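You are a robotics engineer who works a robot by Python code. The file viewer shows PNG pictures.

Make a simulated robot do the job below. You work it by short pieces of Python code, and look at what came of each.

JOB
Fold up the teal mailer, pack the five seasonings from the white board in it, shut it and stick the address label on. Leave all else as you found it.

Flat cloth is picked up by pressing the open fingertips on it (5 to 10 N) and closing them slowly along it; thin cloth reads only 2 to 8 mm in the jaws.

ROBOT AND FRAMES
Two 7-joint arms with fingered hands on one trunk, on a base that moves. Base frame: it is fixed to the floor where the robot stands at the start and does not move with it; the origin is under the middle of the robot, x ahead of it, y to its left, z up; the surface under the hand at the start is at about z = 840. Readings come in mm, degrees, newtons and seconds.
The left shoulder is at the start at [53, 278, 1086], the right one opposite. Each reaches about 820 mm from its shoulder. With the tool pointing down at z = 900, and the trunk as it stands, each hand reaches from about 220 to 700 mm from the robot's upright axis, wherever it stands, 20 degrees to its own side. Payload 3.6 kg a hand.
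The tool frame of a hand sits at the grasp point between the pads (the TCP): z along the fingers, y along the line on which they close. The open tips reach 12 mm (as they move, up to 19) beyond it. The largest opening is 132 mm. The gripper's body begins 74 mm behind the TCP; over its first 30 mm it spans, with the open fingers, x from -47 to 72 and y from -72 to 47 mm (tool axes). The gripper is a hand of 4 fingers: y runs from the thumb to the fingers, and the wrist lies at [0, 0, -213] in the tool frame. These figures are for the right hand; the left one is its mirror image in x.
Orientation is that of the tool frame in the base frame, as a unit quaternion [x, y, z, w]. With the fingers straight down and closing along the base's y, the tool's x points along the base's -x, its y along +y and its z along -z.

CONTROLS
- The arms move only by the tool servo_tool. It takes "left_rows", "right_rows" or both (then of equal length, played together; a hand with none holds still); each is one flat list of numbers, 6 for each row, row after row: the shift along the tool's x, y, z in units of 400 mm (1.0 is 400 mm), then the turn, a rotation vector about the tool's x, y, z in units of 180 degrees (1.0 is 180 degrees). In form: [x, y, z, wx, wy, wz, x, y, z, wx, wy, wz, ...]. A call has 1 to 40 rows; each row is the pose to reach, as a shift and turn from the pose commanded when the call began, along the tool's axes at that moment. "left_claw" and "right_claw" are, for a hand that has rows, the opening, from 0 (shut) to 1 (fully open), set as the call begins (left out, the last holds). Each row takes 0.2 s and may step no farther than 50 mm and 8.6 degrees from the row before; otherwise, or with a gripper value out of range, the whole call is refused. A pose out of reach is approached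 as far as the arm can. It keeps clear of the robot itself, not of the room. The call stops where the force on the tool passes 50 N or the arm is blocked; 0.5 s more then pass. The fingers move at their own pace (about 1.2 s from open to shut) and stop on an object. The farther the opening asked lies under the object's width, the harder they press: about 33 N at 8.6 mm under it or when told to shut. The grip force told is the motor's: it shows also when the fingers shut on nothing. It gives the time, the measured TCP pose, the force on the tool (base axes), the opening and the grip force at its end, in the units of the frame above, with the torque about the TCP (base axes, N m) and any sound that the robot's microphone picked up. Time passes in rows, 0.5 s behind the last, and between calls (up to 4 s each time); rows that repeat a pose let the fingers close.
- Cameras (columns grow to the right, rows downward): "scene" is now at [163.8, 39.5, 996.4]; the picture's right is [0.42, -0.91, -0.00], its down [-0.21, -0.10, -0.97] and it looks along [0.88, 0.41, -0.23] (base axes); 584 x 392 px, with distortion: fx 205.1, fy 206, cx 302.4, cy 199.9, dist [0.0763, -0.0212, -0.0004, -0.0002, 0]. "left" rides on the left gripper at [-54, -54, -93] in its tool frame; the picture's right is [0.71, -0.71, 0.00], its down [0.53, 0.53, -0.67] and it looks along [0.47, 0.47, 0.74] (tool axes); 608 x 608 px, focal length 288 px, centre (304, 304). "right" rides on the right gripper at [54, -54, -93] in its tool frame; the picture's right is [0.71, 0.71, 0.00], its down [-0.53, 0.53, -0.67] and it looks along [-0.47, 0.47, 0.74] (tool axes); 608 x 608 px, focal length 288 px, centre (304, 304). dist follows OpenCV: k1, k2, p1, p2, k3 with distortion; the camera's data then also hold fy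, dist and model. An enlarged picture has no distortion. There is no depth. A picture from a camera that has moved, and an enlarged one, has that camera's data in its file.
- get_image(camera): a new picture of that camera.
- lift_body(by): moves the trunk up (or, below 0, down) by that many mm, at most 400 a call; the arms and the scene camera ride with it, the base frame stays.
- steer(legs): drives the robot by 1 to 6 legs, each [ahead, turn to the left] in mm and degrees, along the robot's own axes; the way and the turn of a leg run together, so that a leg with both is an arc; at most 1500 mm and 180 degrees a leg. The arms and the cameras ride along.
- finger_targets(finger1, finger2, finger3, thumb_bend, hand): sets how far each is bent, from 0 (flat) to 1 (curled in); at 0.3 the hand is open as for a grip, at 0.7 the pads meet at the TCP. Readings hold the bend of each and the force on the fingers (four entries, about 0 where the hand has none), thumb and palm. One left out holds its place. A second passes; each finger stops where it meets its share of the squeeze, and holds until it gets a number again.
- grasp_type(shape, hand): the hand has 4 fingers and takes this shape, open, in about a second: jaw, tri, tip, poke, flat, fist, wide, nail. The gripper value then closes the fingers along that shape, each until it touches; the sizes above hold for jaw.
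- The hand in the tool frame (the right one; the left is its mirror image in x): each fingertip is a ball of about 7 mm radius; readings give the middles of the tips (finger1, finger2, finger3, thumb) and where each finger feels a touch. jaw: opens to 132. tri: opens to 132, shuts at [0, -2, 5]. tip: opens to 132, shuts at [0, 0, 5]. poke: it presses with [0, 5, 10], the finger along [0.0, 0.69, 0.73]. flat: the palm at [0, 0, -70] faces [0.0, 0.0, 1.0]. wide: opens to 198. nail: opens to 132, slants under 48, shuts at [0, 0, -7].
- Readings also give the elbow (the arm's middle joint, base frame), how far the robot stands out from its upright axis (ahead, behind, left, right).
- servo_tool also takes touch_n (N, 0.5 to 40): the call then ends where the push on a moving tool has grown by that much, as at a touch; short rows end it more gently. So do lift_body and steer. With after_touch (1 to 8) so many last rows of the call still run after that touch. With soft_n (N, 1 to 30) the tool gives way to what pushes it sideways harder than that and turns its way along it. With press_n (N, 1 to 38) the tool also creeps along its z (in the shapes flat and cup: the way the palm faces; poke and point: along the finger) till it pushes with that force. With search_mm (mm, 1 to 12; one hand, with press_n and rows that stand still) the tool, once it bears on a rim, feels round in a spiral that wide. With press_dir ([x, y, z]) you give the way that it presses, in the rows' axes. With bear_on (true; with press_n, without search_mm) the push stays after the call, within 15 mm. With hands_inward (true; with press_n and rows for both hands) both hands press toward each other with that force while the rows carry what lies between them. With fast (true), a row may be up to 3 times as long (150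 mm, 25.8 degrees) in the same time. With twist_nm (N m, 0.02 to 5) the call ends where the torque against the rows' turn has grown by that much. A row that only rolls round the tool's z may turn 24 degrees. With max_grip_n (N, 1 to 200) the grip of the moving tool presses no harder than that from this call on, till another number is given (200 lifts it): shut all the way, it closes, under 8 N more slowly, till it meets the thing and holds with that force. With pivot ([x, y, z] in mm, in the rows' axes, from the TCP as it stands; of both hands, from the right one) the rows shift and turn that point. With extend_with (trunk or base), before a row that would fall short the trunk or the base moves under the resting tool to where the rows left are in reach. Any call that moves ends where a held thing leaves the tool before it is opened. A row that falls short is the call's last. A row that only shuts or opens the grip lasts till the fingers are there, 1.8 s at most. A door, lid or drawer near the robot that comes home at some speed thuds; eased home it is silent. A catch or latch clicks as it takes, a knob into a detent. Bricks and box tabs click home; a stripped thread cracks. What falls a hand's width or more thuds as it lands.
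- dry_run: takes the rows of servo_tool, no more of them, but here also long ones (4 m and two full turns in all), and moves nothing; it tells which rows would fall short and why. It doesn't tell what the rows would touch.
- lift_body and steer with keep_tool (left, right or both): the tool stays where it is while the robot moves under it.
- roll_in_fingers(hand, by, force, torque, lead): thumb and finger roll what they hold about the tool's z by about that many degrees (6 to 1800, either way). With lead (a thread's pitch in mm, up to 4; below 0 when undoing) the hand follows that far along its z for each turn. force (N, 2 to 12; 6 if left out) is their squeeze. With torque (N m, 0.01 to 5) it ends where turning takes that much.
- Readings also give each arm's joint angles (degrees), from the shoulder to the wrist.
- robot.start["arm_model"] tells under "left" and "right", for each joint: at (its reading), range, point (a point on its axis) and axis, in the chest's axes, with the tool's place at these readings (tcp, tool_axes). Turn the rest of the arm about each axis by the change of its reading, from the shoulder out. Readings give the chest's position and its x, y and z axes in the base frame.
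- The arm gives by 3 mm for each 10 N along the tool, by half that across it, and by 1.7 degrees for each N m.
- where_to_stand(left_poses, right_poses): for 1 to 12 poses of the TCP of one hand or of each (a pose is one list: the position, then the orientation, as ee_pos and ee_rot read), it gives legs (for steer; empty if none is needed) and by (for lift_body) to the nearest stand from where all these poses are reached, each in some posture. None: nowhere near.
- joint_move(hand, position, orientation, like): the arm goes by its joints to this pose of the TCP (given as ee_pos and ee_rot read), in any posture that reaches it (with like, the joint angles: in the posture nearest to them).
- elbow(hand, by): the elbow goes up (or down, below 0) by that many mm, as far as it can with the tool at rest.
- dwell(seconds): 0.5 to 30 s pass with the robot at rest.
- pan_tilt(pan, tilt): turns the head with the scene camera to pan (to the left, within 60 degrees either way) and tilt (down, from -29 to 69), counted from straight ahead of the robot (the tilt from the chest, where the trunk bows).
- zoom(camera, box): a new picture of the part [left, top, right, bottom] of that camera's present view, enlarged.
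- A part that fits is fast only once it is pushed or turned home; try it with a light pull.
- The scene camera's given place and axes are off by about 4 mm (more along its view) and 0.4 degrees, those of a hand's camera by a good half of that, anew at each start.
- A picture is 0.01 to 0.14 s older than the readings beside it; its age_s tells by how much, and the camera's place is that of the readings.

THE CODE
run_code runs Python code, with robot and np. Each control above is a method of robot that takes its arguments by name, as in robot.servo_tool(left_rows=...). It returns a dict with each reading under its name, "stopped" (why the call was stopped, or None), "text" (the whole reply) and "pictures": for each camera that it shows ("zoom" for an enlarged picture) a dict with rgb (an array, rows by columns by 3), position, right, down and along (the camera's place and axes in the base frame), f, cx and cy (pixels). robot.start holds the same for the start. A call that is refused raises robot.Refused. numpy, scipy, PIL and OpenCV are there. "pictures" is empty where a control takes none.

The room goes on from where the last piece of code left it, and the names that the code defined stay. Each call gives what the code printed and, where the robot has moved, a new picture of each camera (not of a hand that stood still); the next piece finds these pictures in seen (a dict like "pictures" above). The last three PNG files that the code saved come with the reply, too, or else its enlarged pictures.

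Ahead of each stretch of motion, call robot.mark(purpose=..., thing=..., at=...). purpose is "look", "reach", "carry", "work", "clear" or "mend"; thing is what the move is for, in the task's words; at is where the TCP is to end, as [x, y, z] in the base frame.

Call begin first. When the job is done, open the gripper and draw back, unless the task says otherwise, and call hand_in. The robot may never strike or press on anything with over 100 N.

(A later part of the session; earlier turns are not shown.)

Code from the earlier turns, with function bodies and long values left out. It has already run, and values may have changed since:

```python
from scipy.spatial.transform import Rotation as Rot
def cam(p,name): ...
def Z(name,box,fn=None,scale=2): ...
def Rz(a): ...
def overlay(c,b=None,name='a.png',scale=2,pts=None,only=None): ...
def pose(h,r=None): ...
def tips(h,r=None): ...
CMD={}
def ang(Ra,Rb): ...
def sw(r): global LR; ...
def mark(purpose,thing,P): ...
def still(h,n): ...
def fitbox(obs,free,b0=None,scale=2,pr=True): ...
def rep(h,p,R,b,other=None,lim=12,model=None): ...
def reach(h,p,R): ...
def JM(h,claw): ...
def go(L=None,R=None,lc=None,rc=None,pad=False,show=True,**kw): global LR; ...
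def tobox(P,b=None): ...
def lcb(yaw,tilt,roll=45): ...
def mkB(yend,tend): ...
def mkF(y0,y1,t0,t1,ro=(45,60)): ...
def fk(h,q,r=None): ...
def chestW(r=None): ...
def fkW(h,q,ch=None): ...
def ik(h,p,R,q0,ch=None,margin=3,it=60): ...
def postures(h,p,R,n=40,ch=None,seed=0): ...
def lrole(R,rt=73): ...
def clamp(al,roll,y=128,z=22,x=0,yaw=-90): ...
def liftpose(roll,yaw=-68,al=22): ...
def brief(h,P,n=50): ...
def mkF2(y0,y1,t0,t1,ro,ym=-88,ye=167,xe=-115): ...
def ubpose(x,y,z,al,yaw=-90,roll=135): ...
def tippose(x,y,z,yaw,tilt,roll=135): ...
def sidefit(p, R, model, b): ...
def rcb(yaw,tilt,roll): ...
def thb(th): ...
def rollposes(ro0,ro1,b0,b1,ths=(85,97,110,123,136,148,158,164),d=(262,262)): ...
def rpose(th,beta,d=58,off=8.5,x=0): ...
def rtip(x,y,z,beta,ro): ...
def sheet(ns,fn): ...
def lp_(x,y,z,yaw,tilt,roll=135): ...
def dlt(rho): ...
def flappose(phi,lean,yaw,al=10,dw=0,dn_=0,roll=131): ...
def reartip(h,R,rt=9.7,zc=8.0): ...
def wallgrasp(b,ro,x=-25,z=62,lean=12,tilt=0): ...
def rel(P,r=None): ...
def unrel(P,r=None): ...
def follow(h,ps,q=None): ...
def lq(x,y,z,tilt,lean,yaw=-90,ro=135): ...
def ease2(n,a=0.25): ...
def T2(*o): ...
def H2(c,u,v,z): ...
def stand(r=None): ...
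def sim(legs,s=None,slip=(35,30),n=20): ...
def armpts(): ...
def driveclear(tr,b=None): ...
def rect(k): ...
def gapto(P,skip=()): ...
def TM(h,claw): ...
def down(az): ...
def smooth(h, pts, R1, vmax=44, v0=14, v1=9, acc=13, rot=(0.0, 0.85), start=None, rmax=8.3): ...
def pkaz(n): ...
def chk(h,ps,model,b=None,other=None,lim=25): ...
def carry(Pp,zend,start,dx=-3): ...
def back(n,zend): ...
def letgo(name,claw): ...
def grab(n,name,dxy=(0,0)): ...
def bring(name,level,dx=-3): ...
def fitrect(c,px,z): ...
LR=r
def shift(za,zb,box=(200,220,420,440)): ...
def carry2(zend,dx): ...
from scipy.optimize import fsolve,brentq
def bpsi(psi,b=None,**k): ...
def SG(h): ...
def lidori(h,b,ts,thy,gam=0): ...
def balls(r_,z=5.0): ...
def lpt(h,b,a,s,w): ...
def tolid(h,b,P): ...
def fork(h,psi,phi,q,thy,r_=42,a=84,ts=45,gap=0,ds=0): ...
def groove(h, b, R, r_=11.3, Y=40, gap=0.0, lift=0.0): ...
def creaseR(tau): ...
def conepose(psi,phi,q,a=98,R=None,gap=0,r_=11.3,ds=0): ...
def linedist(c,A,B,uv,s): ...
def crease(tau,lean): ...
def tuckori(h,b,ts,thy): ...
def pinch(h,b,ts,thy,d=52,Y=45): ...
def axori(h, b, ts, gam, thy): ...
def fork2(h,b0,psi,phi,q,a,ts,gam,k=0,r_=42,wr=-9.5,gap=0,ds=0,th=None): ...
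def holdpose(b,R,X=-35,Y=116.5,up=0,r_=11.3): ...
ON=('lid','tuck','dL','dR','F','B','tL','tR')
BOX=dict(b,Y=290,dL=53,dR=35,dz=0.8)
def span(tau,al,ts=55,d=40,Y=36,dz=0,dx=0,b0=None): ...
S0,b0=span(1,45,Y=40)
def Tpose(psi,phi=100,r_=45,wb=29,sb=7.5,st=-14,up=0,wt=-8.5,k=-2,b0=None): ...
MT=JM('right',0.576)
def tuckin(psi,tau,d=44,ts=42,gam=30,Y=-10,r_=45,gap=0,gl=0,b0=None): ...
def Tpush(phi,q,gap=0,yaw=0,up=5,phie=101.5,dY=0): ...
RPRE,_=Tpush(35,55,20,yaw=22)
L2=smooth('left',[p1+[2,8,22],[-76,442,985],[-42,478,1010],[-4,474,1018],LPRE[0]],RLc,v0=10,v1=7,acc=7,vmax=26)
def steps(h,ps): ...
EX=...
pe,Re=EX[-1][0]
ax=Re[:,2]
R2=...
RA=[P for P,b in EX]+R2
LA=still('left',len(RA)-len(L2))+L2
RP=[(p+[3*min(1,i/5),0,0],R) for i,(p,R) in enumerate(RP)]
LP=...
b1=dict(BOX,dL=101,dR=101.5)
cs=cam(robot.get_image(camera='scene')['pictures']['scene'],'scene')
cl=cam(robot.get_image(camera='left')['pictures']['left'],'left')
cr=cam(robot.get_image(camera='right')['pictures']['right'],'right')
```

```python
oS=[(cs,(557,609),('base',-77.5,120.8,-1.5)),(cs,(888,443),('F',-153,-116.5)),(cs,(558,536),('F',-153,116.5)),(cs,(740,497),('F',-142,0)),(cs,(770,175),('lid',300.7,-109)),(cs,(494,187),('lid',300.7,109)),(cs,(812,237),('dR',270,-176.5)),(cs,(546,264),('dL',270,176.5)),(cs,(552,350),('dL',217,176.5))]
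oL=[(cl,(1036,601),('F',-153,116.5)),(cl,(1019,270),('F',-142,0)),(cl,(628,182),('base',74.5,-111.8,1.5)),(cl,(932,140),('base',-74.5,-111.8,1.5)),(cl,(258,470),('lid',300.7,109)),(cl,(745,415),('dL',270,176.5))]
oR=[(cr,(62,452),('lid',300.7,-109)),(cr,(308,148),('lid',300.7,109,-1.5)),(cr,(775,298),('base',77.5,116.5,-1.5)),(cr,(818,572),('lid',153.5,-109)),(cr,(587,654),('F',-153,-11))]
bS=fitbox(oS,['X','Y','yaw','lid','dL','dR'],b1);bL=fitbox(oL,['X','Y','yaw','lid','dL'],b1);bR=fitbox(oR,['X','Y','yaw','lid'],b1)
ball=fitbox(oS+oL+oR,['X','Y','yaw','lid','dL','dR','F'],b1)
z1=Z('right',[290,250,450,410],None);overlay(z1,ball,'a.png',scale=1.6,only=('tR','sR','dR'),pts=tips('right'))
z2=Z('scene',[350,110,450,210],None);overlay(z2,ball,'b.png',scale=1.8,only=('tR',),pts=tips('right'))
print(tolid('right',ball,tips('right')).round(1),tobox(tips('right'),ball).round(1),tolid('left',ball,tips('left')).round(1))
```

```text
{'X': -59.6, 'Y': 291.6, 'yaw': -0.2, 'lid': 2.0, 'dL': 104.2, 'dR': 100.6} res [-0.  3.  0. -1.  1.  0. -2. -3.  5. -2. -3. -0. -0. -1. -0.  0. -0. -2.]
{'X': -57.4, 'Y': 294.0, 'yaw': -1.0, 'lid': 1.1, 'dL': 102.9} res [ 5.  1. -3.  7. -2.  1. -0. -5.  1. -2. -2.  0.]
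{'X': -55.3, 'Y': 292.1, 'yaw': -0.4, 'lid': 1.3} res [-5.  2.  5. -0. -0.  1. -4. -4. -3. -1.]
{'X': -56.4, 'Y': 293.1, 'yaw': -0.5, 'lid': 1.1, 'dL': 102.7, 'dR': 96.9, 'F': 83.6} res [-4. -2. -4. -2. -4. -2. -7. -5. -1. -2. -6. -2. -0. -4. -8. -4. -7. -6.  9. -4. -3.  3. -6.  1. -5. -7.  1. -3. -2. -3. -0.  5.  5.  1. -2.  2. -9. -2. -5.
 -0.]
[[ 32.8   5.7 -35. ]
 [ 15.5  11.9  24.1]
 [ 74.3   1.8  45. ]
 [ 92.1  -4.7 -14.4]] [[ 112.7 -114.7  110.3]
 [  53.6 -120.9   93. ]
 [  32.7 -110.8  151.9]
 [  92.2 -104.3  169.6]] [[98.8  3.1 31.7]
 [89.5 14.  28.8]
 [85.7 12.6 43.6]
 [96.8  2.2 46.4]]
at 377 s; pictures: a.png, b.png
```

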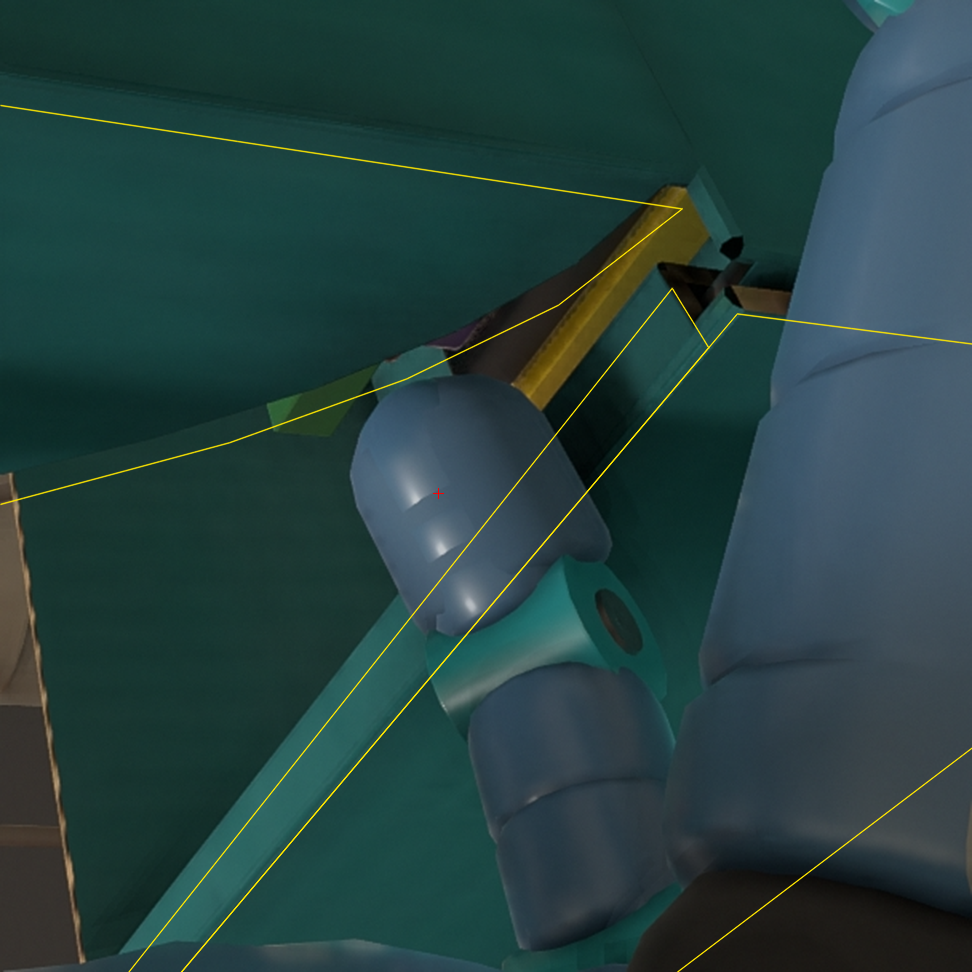

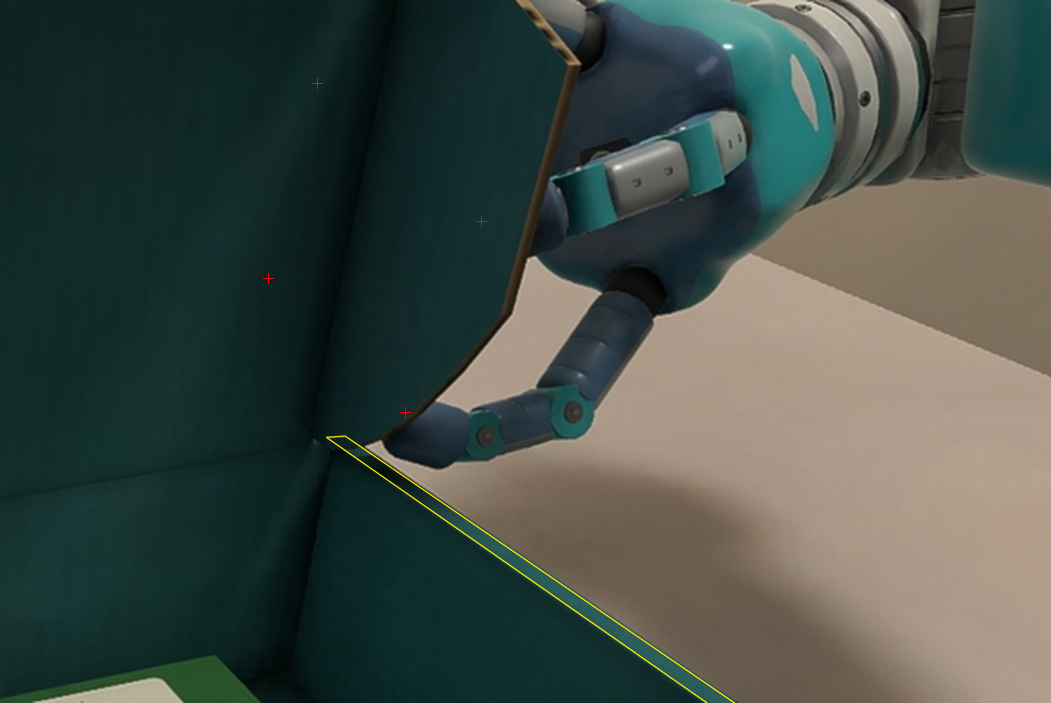

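```python
BOX.update(X=-56.4,Y=293.1,yaw=-0.5,lid=1.1,F=84,dL=102,dR=101)
TK=dict(sb=8.2,st=-8.5);WB=27.5
T0,_=Tpose(90,phi=101.5,wb=WB,wt=-10,**TK);print(T0[0],CMD['right'][0],ang(T0[1],CMD['right'][1]))
mark('work','mailer, steadied by its right wall',T0[0])
r=go(R=[(T0[0]+[1,-0.5,4],T0[1]),(T0[0]+[0,0,0.5],T0[1])]+[(T0[0]+[0,0,-2],T0[1])]*3,press_n=14,press_dir=[float(x) for x in CMD['right'][1].T@np.array([0,0,-1.0])])
print(r['right_fingertips'],tolid('right',BOX,tips('right')).round(1),tips('right').round(1),CMD['right'][0])
```

```text
[ 11.6805668  178.7404008  968.41800126] [ 19.57917901 176.13766191 972.69150911] 2.1006501293123723
t=378.3 stopped=None chestz=1211.3
 l: p[ -16.8  412.4 1018.2] z[ 0.16 -0.71 -0.69] y[ 0.8   0.5  -0.33] F[ 0.   2.3 -0.7] w7.6 ff[2.4, 0.1, 0.0, 0.0, 0.0, 0.1] q[  53   41  -49  118 -120   62  -50]
 r: p[  6.4 175.  959.3] z[-0.05  0.98 -0.18] y[-0.42 -0.18 -0.89] F[-4.9 -4.7 13.3] w73.8 ff[0.0, 13.7, 1.7, 0.1, 0.8, 0.0] q[ 50  26 -13  33 -70 107 -76]
 >> left_mean force: [-0.46, 2.33, -0.8]
 >> left_touch: [[-15.9, -4.4, 9.9], -, -, -]
 >> right_mean force: [-2.48, -4.62, 11.07]
 >> right_touch: [-, [3.2, 40.2, 7.9], [-46.8, -3.5, 13.0], [-5.0, -43.1, 6.1]]
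 >> right joints allow a turn about the tool's z of: [250.0, -90.0]
[[44.9, 0.4, 4.7], [0.4, 35.0, 4.9], [-45.7, -0.3, 5.5], [-0.1, -45.3, 5.1]] [[ 18.2   5.  -26.4]
 [  6.1  10.3  28.4]
 [ 56.8   2.   55.5]
 [ 77.7  -5.   -4.6]] [[ 46.7 178.2 939.1]
 [ -8.2 173.4 927.2]
 [-35.2 181.9 977.9]
 [ 25.1 188.4 998.7]] [ 11.6805668 178.7404008 953.315    ]
at 378 s; pictures: scene, right
```

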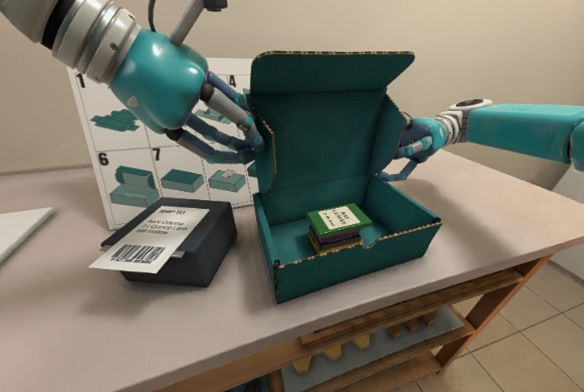

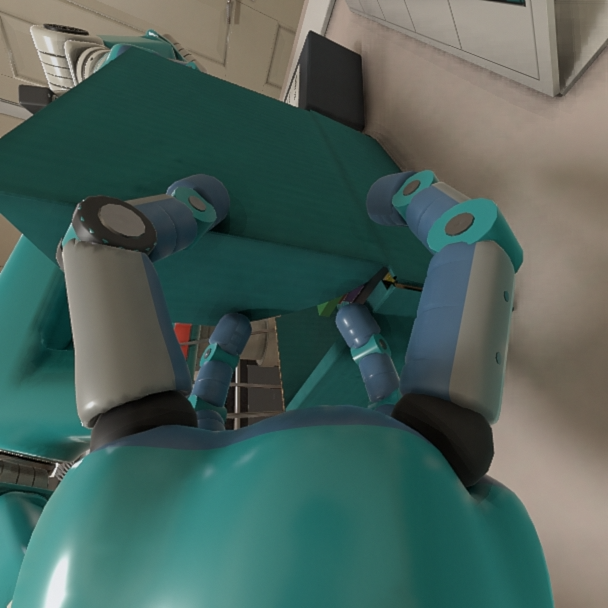

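```python
r=robot.dwell(seconds=0.5);sw(r);print(r['right_fingertips'],tolid('right',BOX,tips('right')).round(1))
z1=Z('right',[290,240,450,400],None);overlay(z1,BOX,'a.png',scale=1.6,only=('tR','sR','dR'),pts=tips('right'))
z2=Z('scene',[350,110,450,210],None);overlay(z2,BOX,'b.png',scale=1.8,only=('tR',),pts=tips('right'))
```

```text
t=378.8 stopped=None chestz=1211.3
 l: p[ -16.9  412.4 1018.3] z[ 0.16 -0.71 -0.69] y[ 0.8   0.5  -0.33] F[-0.8  1.2 -0.7] w8.1 ff[1.9, 0.0, 0.1, 0.0, 0.0, 0.1] q[  53   41  -49  118 -120   62  -50]
 r: p[  8.2 174.8 962.3] z[-0.05  0.98 -0.18] y[-0.42 -0.18 -0.89] F[-2.8 -5.7 15.8] w73.3 ff[0.1, 17.4, 1.5, 0.1, 1.0, 0.0] q[ 50  26 -13  33 -70 107 -76]
 >> left_mean force: [-0.86, 2.05, -0.5]
 >> left_touch: [[-16.0, -4.4, 9.2], -, -, -]
 >> right_mean force: [-1.5, -5.77, 15.08]
 >> right_touch: [-, [4.5, 41.2, 7.2], [-46.0, -3.9, 13.5], [-6.0, -41.6, 6.6]]
[[44.9, 0.4, 4.7], [0.2, 35.7, 5.2], [-43.7, 0.2, 4.5], [-0.1, -45.3, 5.1]] [[ 21.2   5.2 -28.2]
 [  8.5  10.3  27.1]
 [ 58.7   3.4  52. ]
 [ 80.7  -4.7  -6.5]]
at 379 s; pictures: scene, a.png, b.png
```

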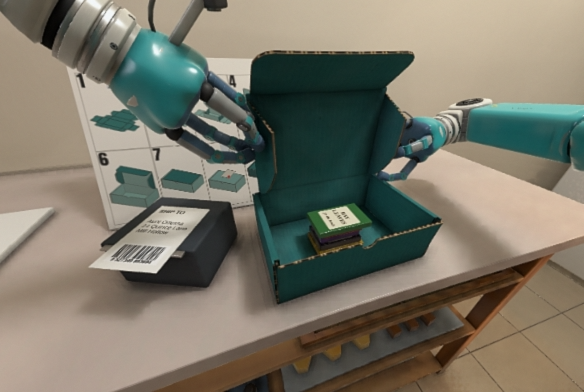

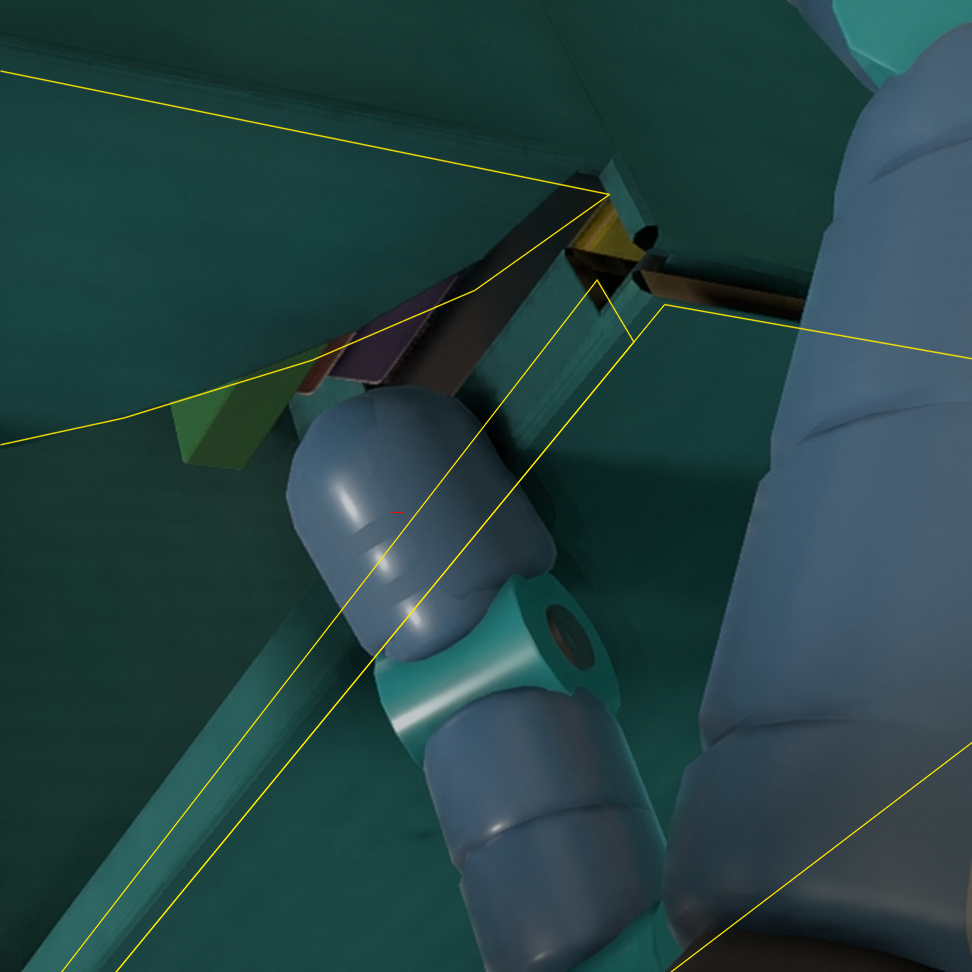

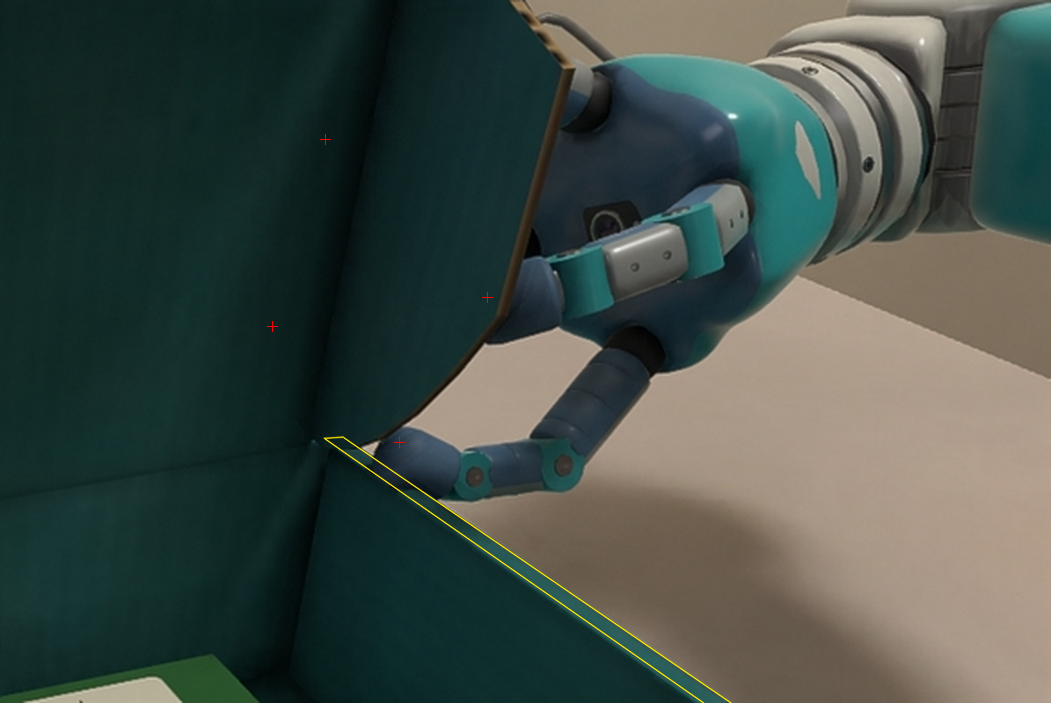

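```python
pm,Rm=pose('right');tp_=np.array(LR['right_fingertips']);A0=pm+Rm@tp_[1];pc,Rc=CMD['right'];Ac=pc+Rc@tp_[1]
Yax=Rz(BOX['yaw'])[:,1];Xax=Rz(BOX['yaw'])[:,0]
def rolled(beta,dy=0):
    Q=Rot.from_rotvec(-np.radians(beta)*Yax).as_matrix();sh=-Xax*6.5*np.radians(beta)+dy*Yax
    tipsW=A0+sh+(pm+tp_@Rm.T-A0)@Q.T
    psi=brentq(lambda x:tolid('right',bpsi(x),tipsW[3])[2]+7.5,5,100)
    return (Ac+sh+Q@(pc-Ac),Q@Rc),psi,tipsW
for be in(0,10,20,30,40,50,56,60):
    P,psi,tw=rolled(be,1.5);print(be,round(psi,1),tolid('right',bpsi(psi),tw).round(0).tolist(),tw[2,2].round(0),rep('left',*conepose(psi,101,41)[0],bpsi(psi,dL=101),model=JM('left',0.065),lim=8))
print(conepose(89,101,41)[0][0],CMD['left'][0])
```

```text
0 89.4 [[21.0, 4.0, -28.0], [9.0, 9.0, 27.0], [59.0, 2.0, 51.0], [81.0, -6.0, -7.0]] 980.0 dL/f1d:-0.3 dL/thd:2.5
10 79.9 [[26.0, 4.0, -29.0], [13.0, 9.0, 26.0], [64.0, 2.0, 51.0], [85.0, -6.0, -7.0]] 975.0 dL/f1d:-0.3 dL/thd:2.6
20 71.0 [[31.0, 4.0, -30.0], [18.0, 9.0, 25.0], [67.0, 2.0, 51.0], [90.0, -6.0, -7.0]] 968.0 dL/f1d:-0.3 dL/thd:2.6
30 62.5 [[37.0, 4.0, -32.0], [22.0, 9.0, 23.0], [71.0, 2.0, 50.0], [95.0, -6.0, -7.0]] 961.0 dL/f1d:-0.3 dL/thd:2.5 dL/f1p:7.7
40 54.3 [[42.0, 4.0, -34.0], [25.0, 9.0, 21.0], [74.0, 2.0, 49.0], [100.0, -6.0, -7.0]] 952.0 dL/f1d:-0.3 dL/thd:2.4 dL/f1p:6.9 dL/f1m:7.6
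50 46.5 [[47.0, 4.0, -36.0], [29.0, 9.0, 18.0], [76.0, 2.0, 48.0], [104.0, -6.0, -7.0]] 943.0 dL/f1d:-0.3 dL/thd:2.2 dL/f1p:6.2 dL/f1m:6.9 lid/f1p:7.5
56 41.9 [[51.0, 4.0, -37.0], [31.0, 9.0, 16.0], [77.0, 2.0, 47.0], [107.0, -6.0, -8.0]] 937.0 dL/f1d:-0.3 dL/thd:2.1 dL/f1p:5.9 dL/f1m:6.6 lid/f1p:7.3
60 38.9 [[53.0, 4.0, -38.0], [32.0, 9.0, 15.0], [77.0, 2.0, 47.0], [108.0, -6.0, -8.0]] 933.0 dL/f1d:-0.3 dL/thd:2.0 dL/f1p:5.8 dL/f1m:6.5 tL/f3d:7.2 lid/f1p:7.3 lid/f1m:8.0
[ -21.17898517  412.90558531 1016.17235308] [ -16.55335768  410.46444889 1016.9227305 ]
at 379 s; pictures: none, as the robot has not moved
```

```python
def stage3(bes):
    RP=[];LP=[]
    for be in bes:
        P,psi,tw=rolled(be,min(1.5,be/8));RP.append(P);p,R=conepose(psi,101,41)[0];LP.append((p+[3*max(0,1-be/15),-1.5,0],R))
    return LP,RP,psi
LP,RP,psi=stage3([3,7.5,12.5,18,24,30,36]);print(steps('left',LP),steps('right',RP))
mark('work','lid of the mailer',RP[-1][0])
r=go(L=LP,R=RP)
b1=bpsi(psi,dL=101,dR=99)
cs=cam(robot.get_image(camera='scene')['pictures']['scene'],'scene');cl=cam(robot.get_image(camera='left')['pictures']['left'],'left');cr=cam(robot.get_image(camera='right')['pictures']['right'],'right')
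overlay(cs,b1,'s.png',only=ON);overlay(cl,b1,'l.png',only=ON);overlay(cr,b1,'r.png',only=ON+('sR',));
print(tolid('right',b1,tips('right')).round(1),tolid('left',b1,tips('left')).round(1))
```

```text
[(7, 0.0), (9, 0.0), (9, 0.0), (10, 0.0), (10, 0.0), (9, 0.0), (9, 0.0)] [(2, 3.0), (3, 4.5), (4, 5.0), (4, 5.5), (4, 6.0), (4, 6.0), (4, 6.0)]
t=380.6 stopped=None chestz=1211.5
 l: p[-68.1 414.8 979. ] z[ 0.16 -0.71 -0.68] y[ 0.8   0.5  -0.33] F[-0.5  1.3  0.8] w7.8 ff[2.0, 0.0, 0.0, 0.0, 0.0, 0.1] q[  46   39  -54  126 -131   62  -43]
 r: p[-18.9 176.3 967.9] z[ 0.07  0.98 -0.17] y[ 0.18 -0.18 -0.97] F[-4.4 -5.3 21.5] w74.3 ff[0.0, 22.8, 1.3, 0.0, 3.5, 0.0] q[ 36  29  -7  60 -69  98 -98]
 >> left_touch: [[-28.1, -3.1, -1.5], -, -, -]
 >> right_touch: [-, [-4.2, 46.7, 7.7], [-45.4, -4.0, 12.6], [-4.7, -43.1, 4.9]]
 >> left joints allow a turn about the tool's z of: [200.0, -190.0]
 >> right joints allow a turn about the tool's z of: [320.0, -70.0]
[[ 42.9   4.2 -33.6]
 [ 23.4  10.   22.2]
 [ 76.2   0.6  49.3]
 [ 99.9  -5.3  -8. ]] [[ 95.9   3.9  38.5]
 [ 86.3  15.5  41.1]
 [ 91.   14.1  55.6]
 [101.7   2.   52.3]]
at 381 s; pictures: scene, right, left, s.png, l.png, r.png
```

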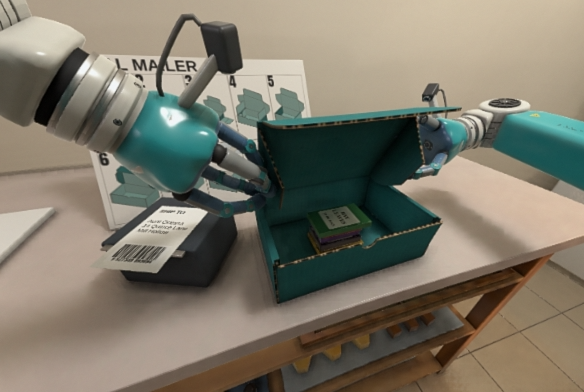

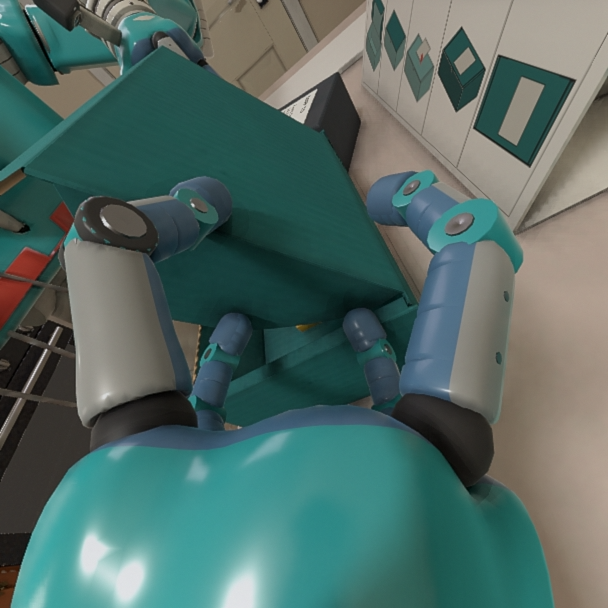

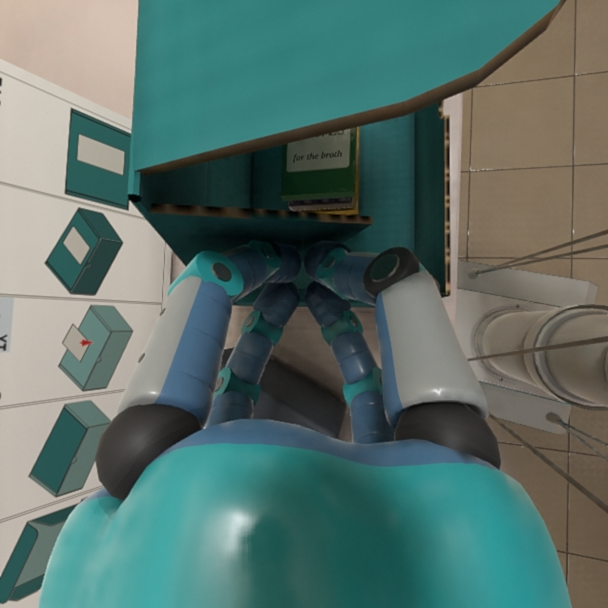

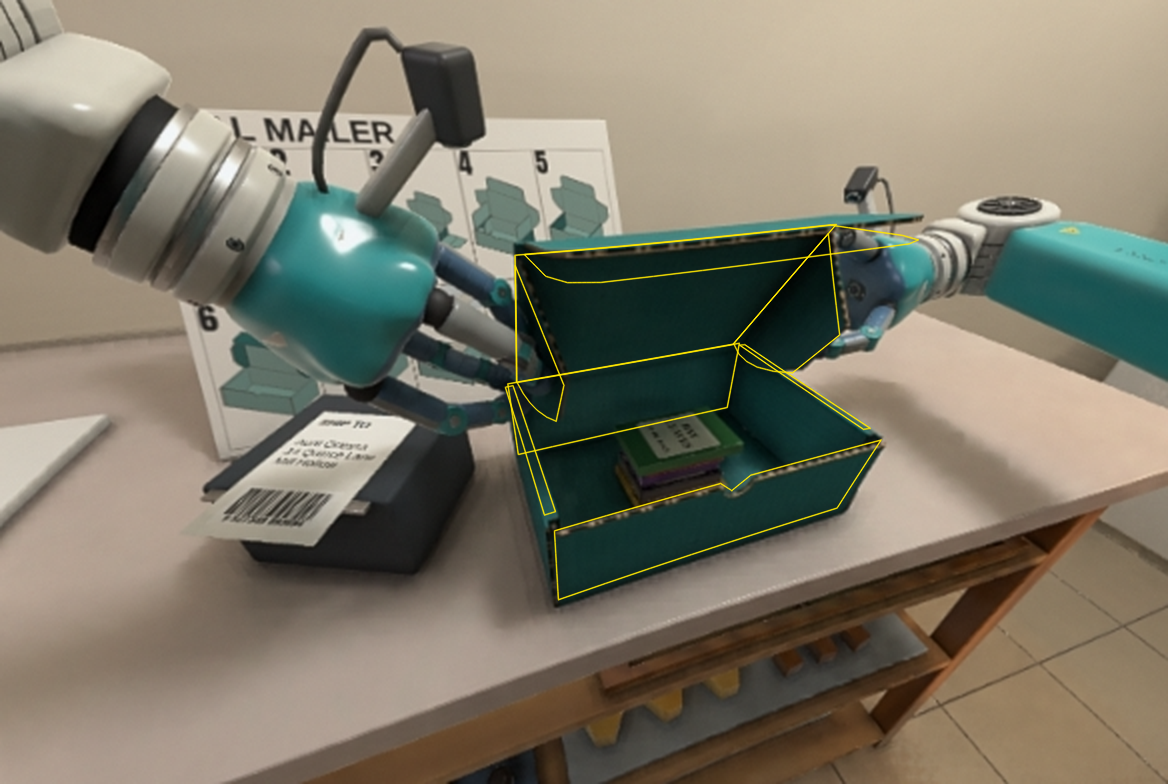

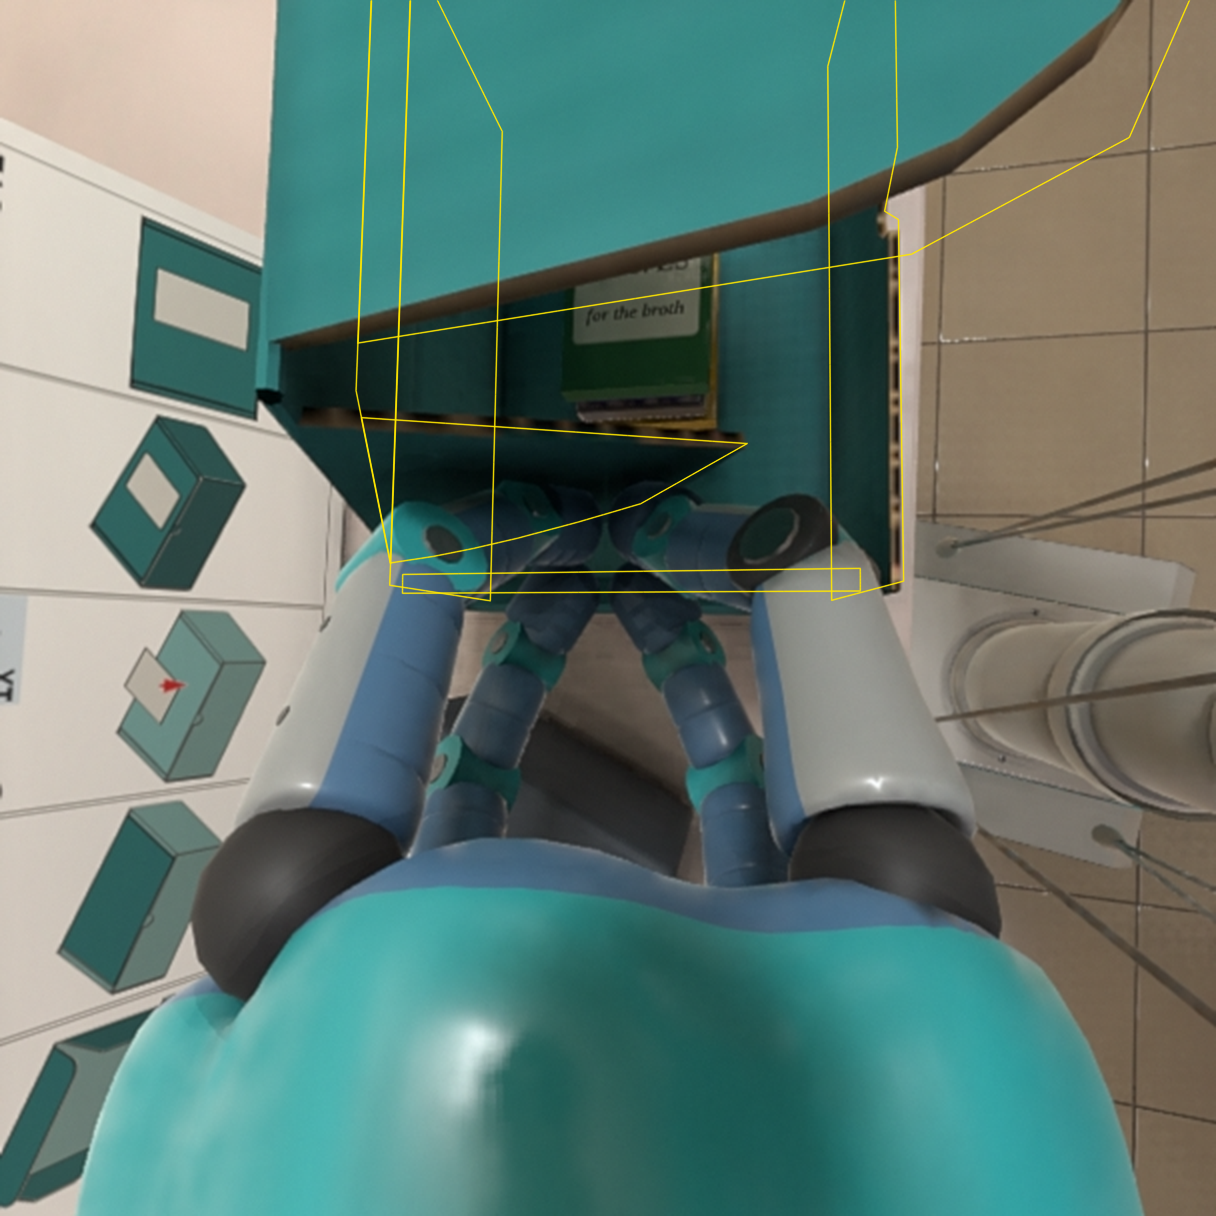

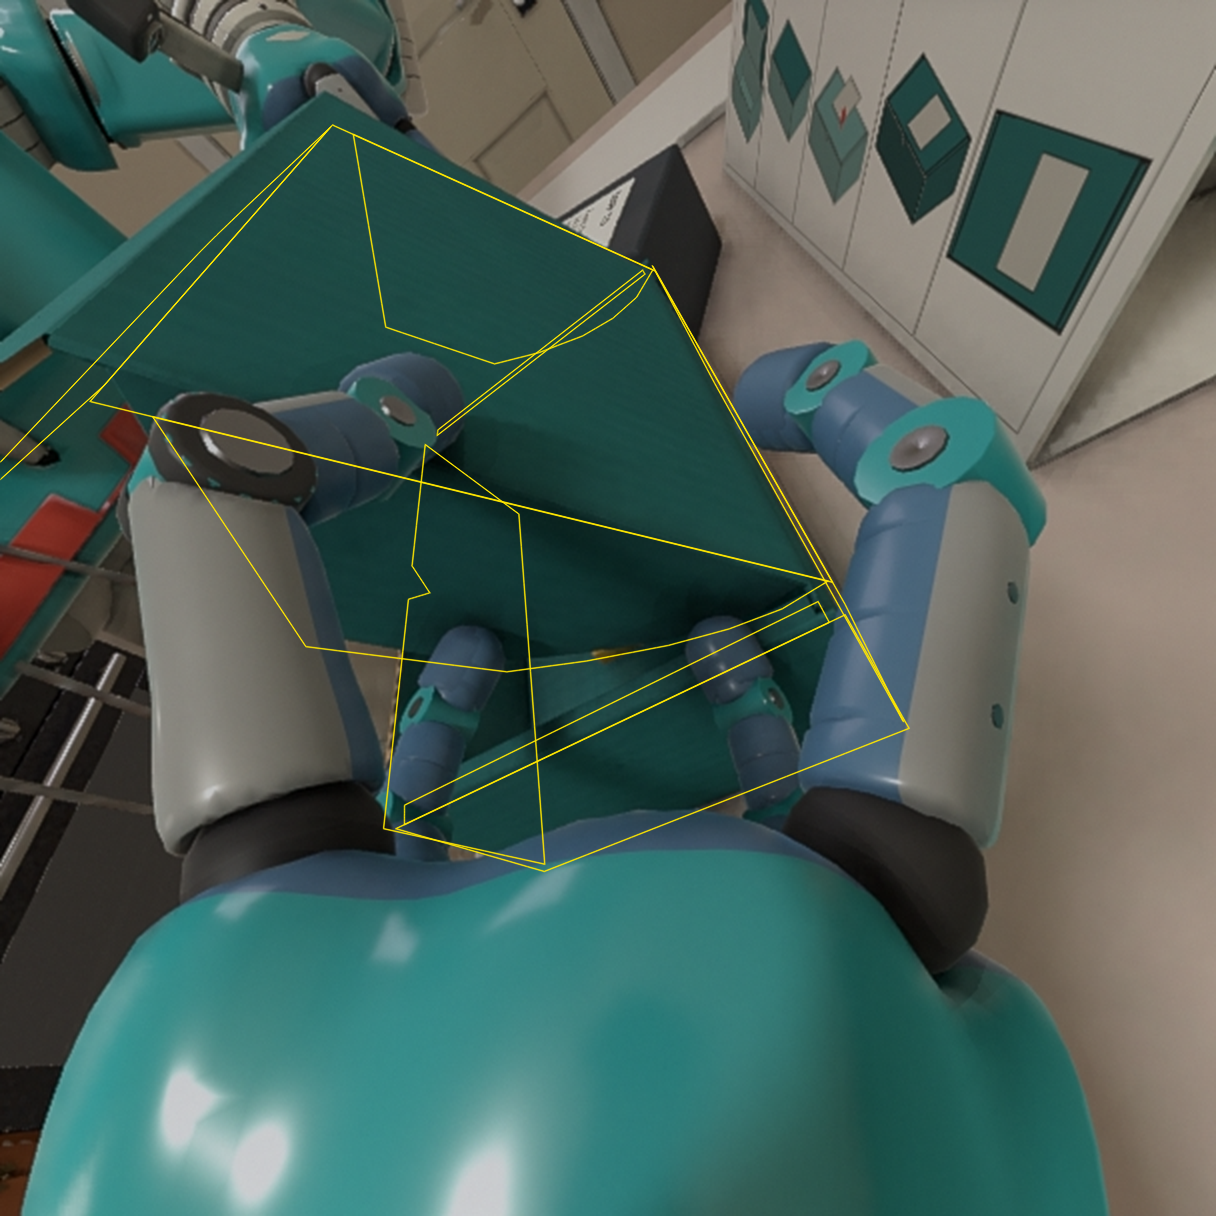

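```python
def stage3b(bes):
    RP=[];LP=[]
    for be in bes:
        P,psi,tw=rolled(be,1.5);RP.append((P[0]+[0,0,min(3,(be-36)/4)],P[1]));lag=np.interp(be,[36,48,63],[2,4,3.5]);p,R=conepose(psi+lag,101,41)[0];LP.append((p+[-2,-1.5,0],R))
    return LP,RP,psi+lag
LP,RP,psi=stage3b([41,47,53,58,62]);print(steps('left',LP),steps('right',RP),psi)
mark('work','lid of the mailer',RP[-1][0])
r=go(L=LP,R=RP)
b1=bpsi(psi,dict(BOX,B=92),dL=101,dR=99)
cs=cam(robot.get_image(camera='scene')['pictures']['scene'],'scene');cl=cam(robot.get_image(camera='left')['pictures']['left'],'left');cr=cam(robot.get_image(camera='right')['pictures']['right'],'right')
overlay(cs,b1,'s.png',only=ON);overlay(cl,b1,'l.png',only=ON);overlay(cr,b1,'r.png',only=ON+('sR',));
print(tolid('right',b1,tips('right')).round(1),tobox(tips('left'),b1).round(1))
```

```text
[(4, 0.4), (7, 0.0), (9, 0.0), (7, 0.0), (6, 0.0)] [(4, 5.0), (4, 6.0), (4, 6.0), (4, 5.0), (3, 4.0)] 40.95182015481922
t=382.0 stopped=None chestz=1211.5
 l: p[-81.3 412.5 952.1] z[ 0.15 -0.71 -0.69] y[ 0.8   0.5  -0.33] F[-1.4  3.9  0.3] w8.1 ff[4.0, 0.1, 0.0, 0.1, 0.0, 0.0] q[  43   37  -56  125 -136   61  -44]
 r: p[-36.  176.  962.7] z[ 0.15  0.98 -0.13] y[ 0.6  -0.19 -0.78] F[-4.4 -3.7 19.6] w75.9 ff[0.0, 18.1, 1.4, 0.0, 4.2, 0.1] q[  28   28   -2   69  -69   95 -122]
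 >> left_touch: [[-31.5, -2.6, -4.2], -, -, -]
 >> right_touch: [-, [-4.1, 50.0, 6.7], [-46.6, -4.0, 13.0], [-4.7, -44.4, 3.7]]
 >> left joints allow a turn about the tool's z of: [190.0, -180.0]
 >> right joints allow a turn about the tool's z of: [350.0, -50.0]
[[ 56.8   4.7 -41.5]
 [ 23.5   9.8  11.1]
 [ 73.    0.7  47. ]
 [108.4  -5.3  -6.5]] [[-18.6 110.1 112.6]
 [-16.7 122.1 101.3]
 [-31.5 120.8  97.6]
 [-34.5 108.6 108.3]]
at 382 s; pictures: scene, right, left, s.png, l.png, r.png
```

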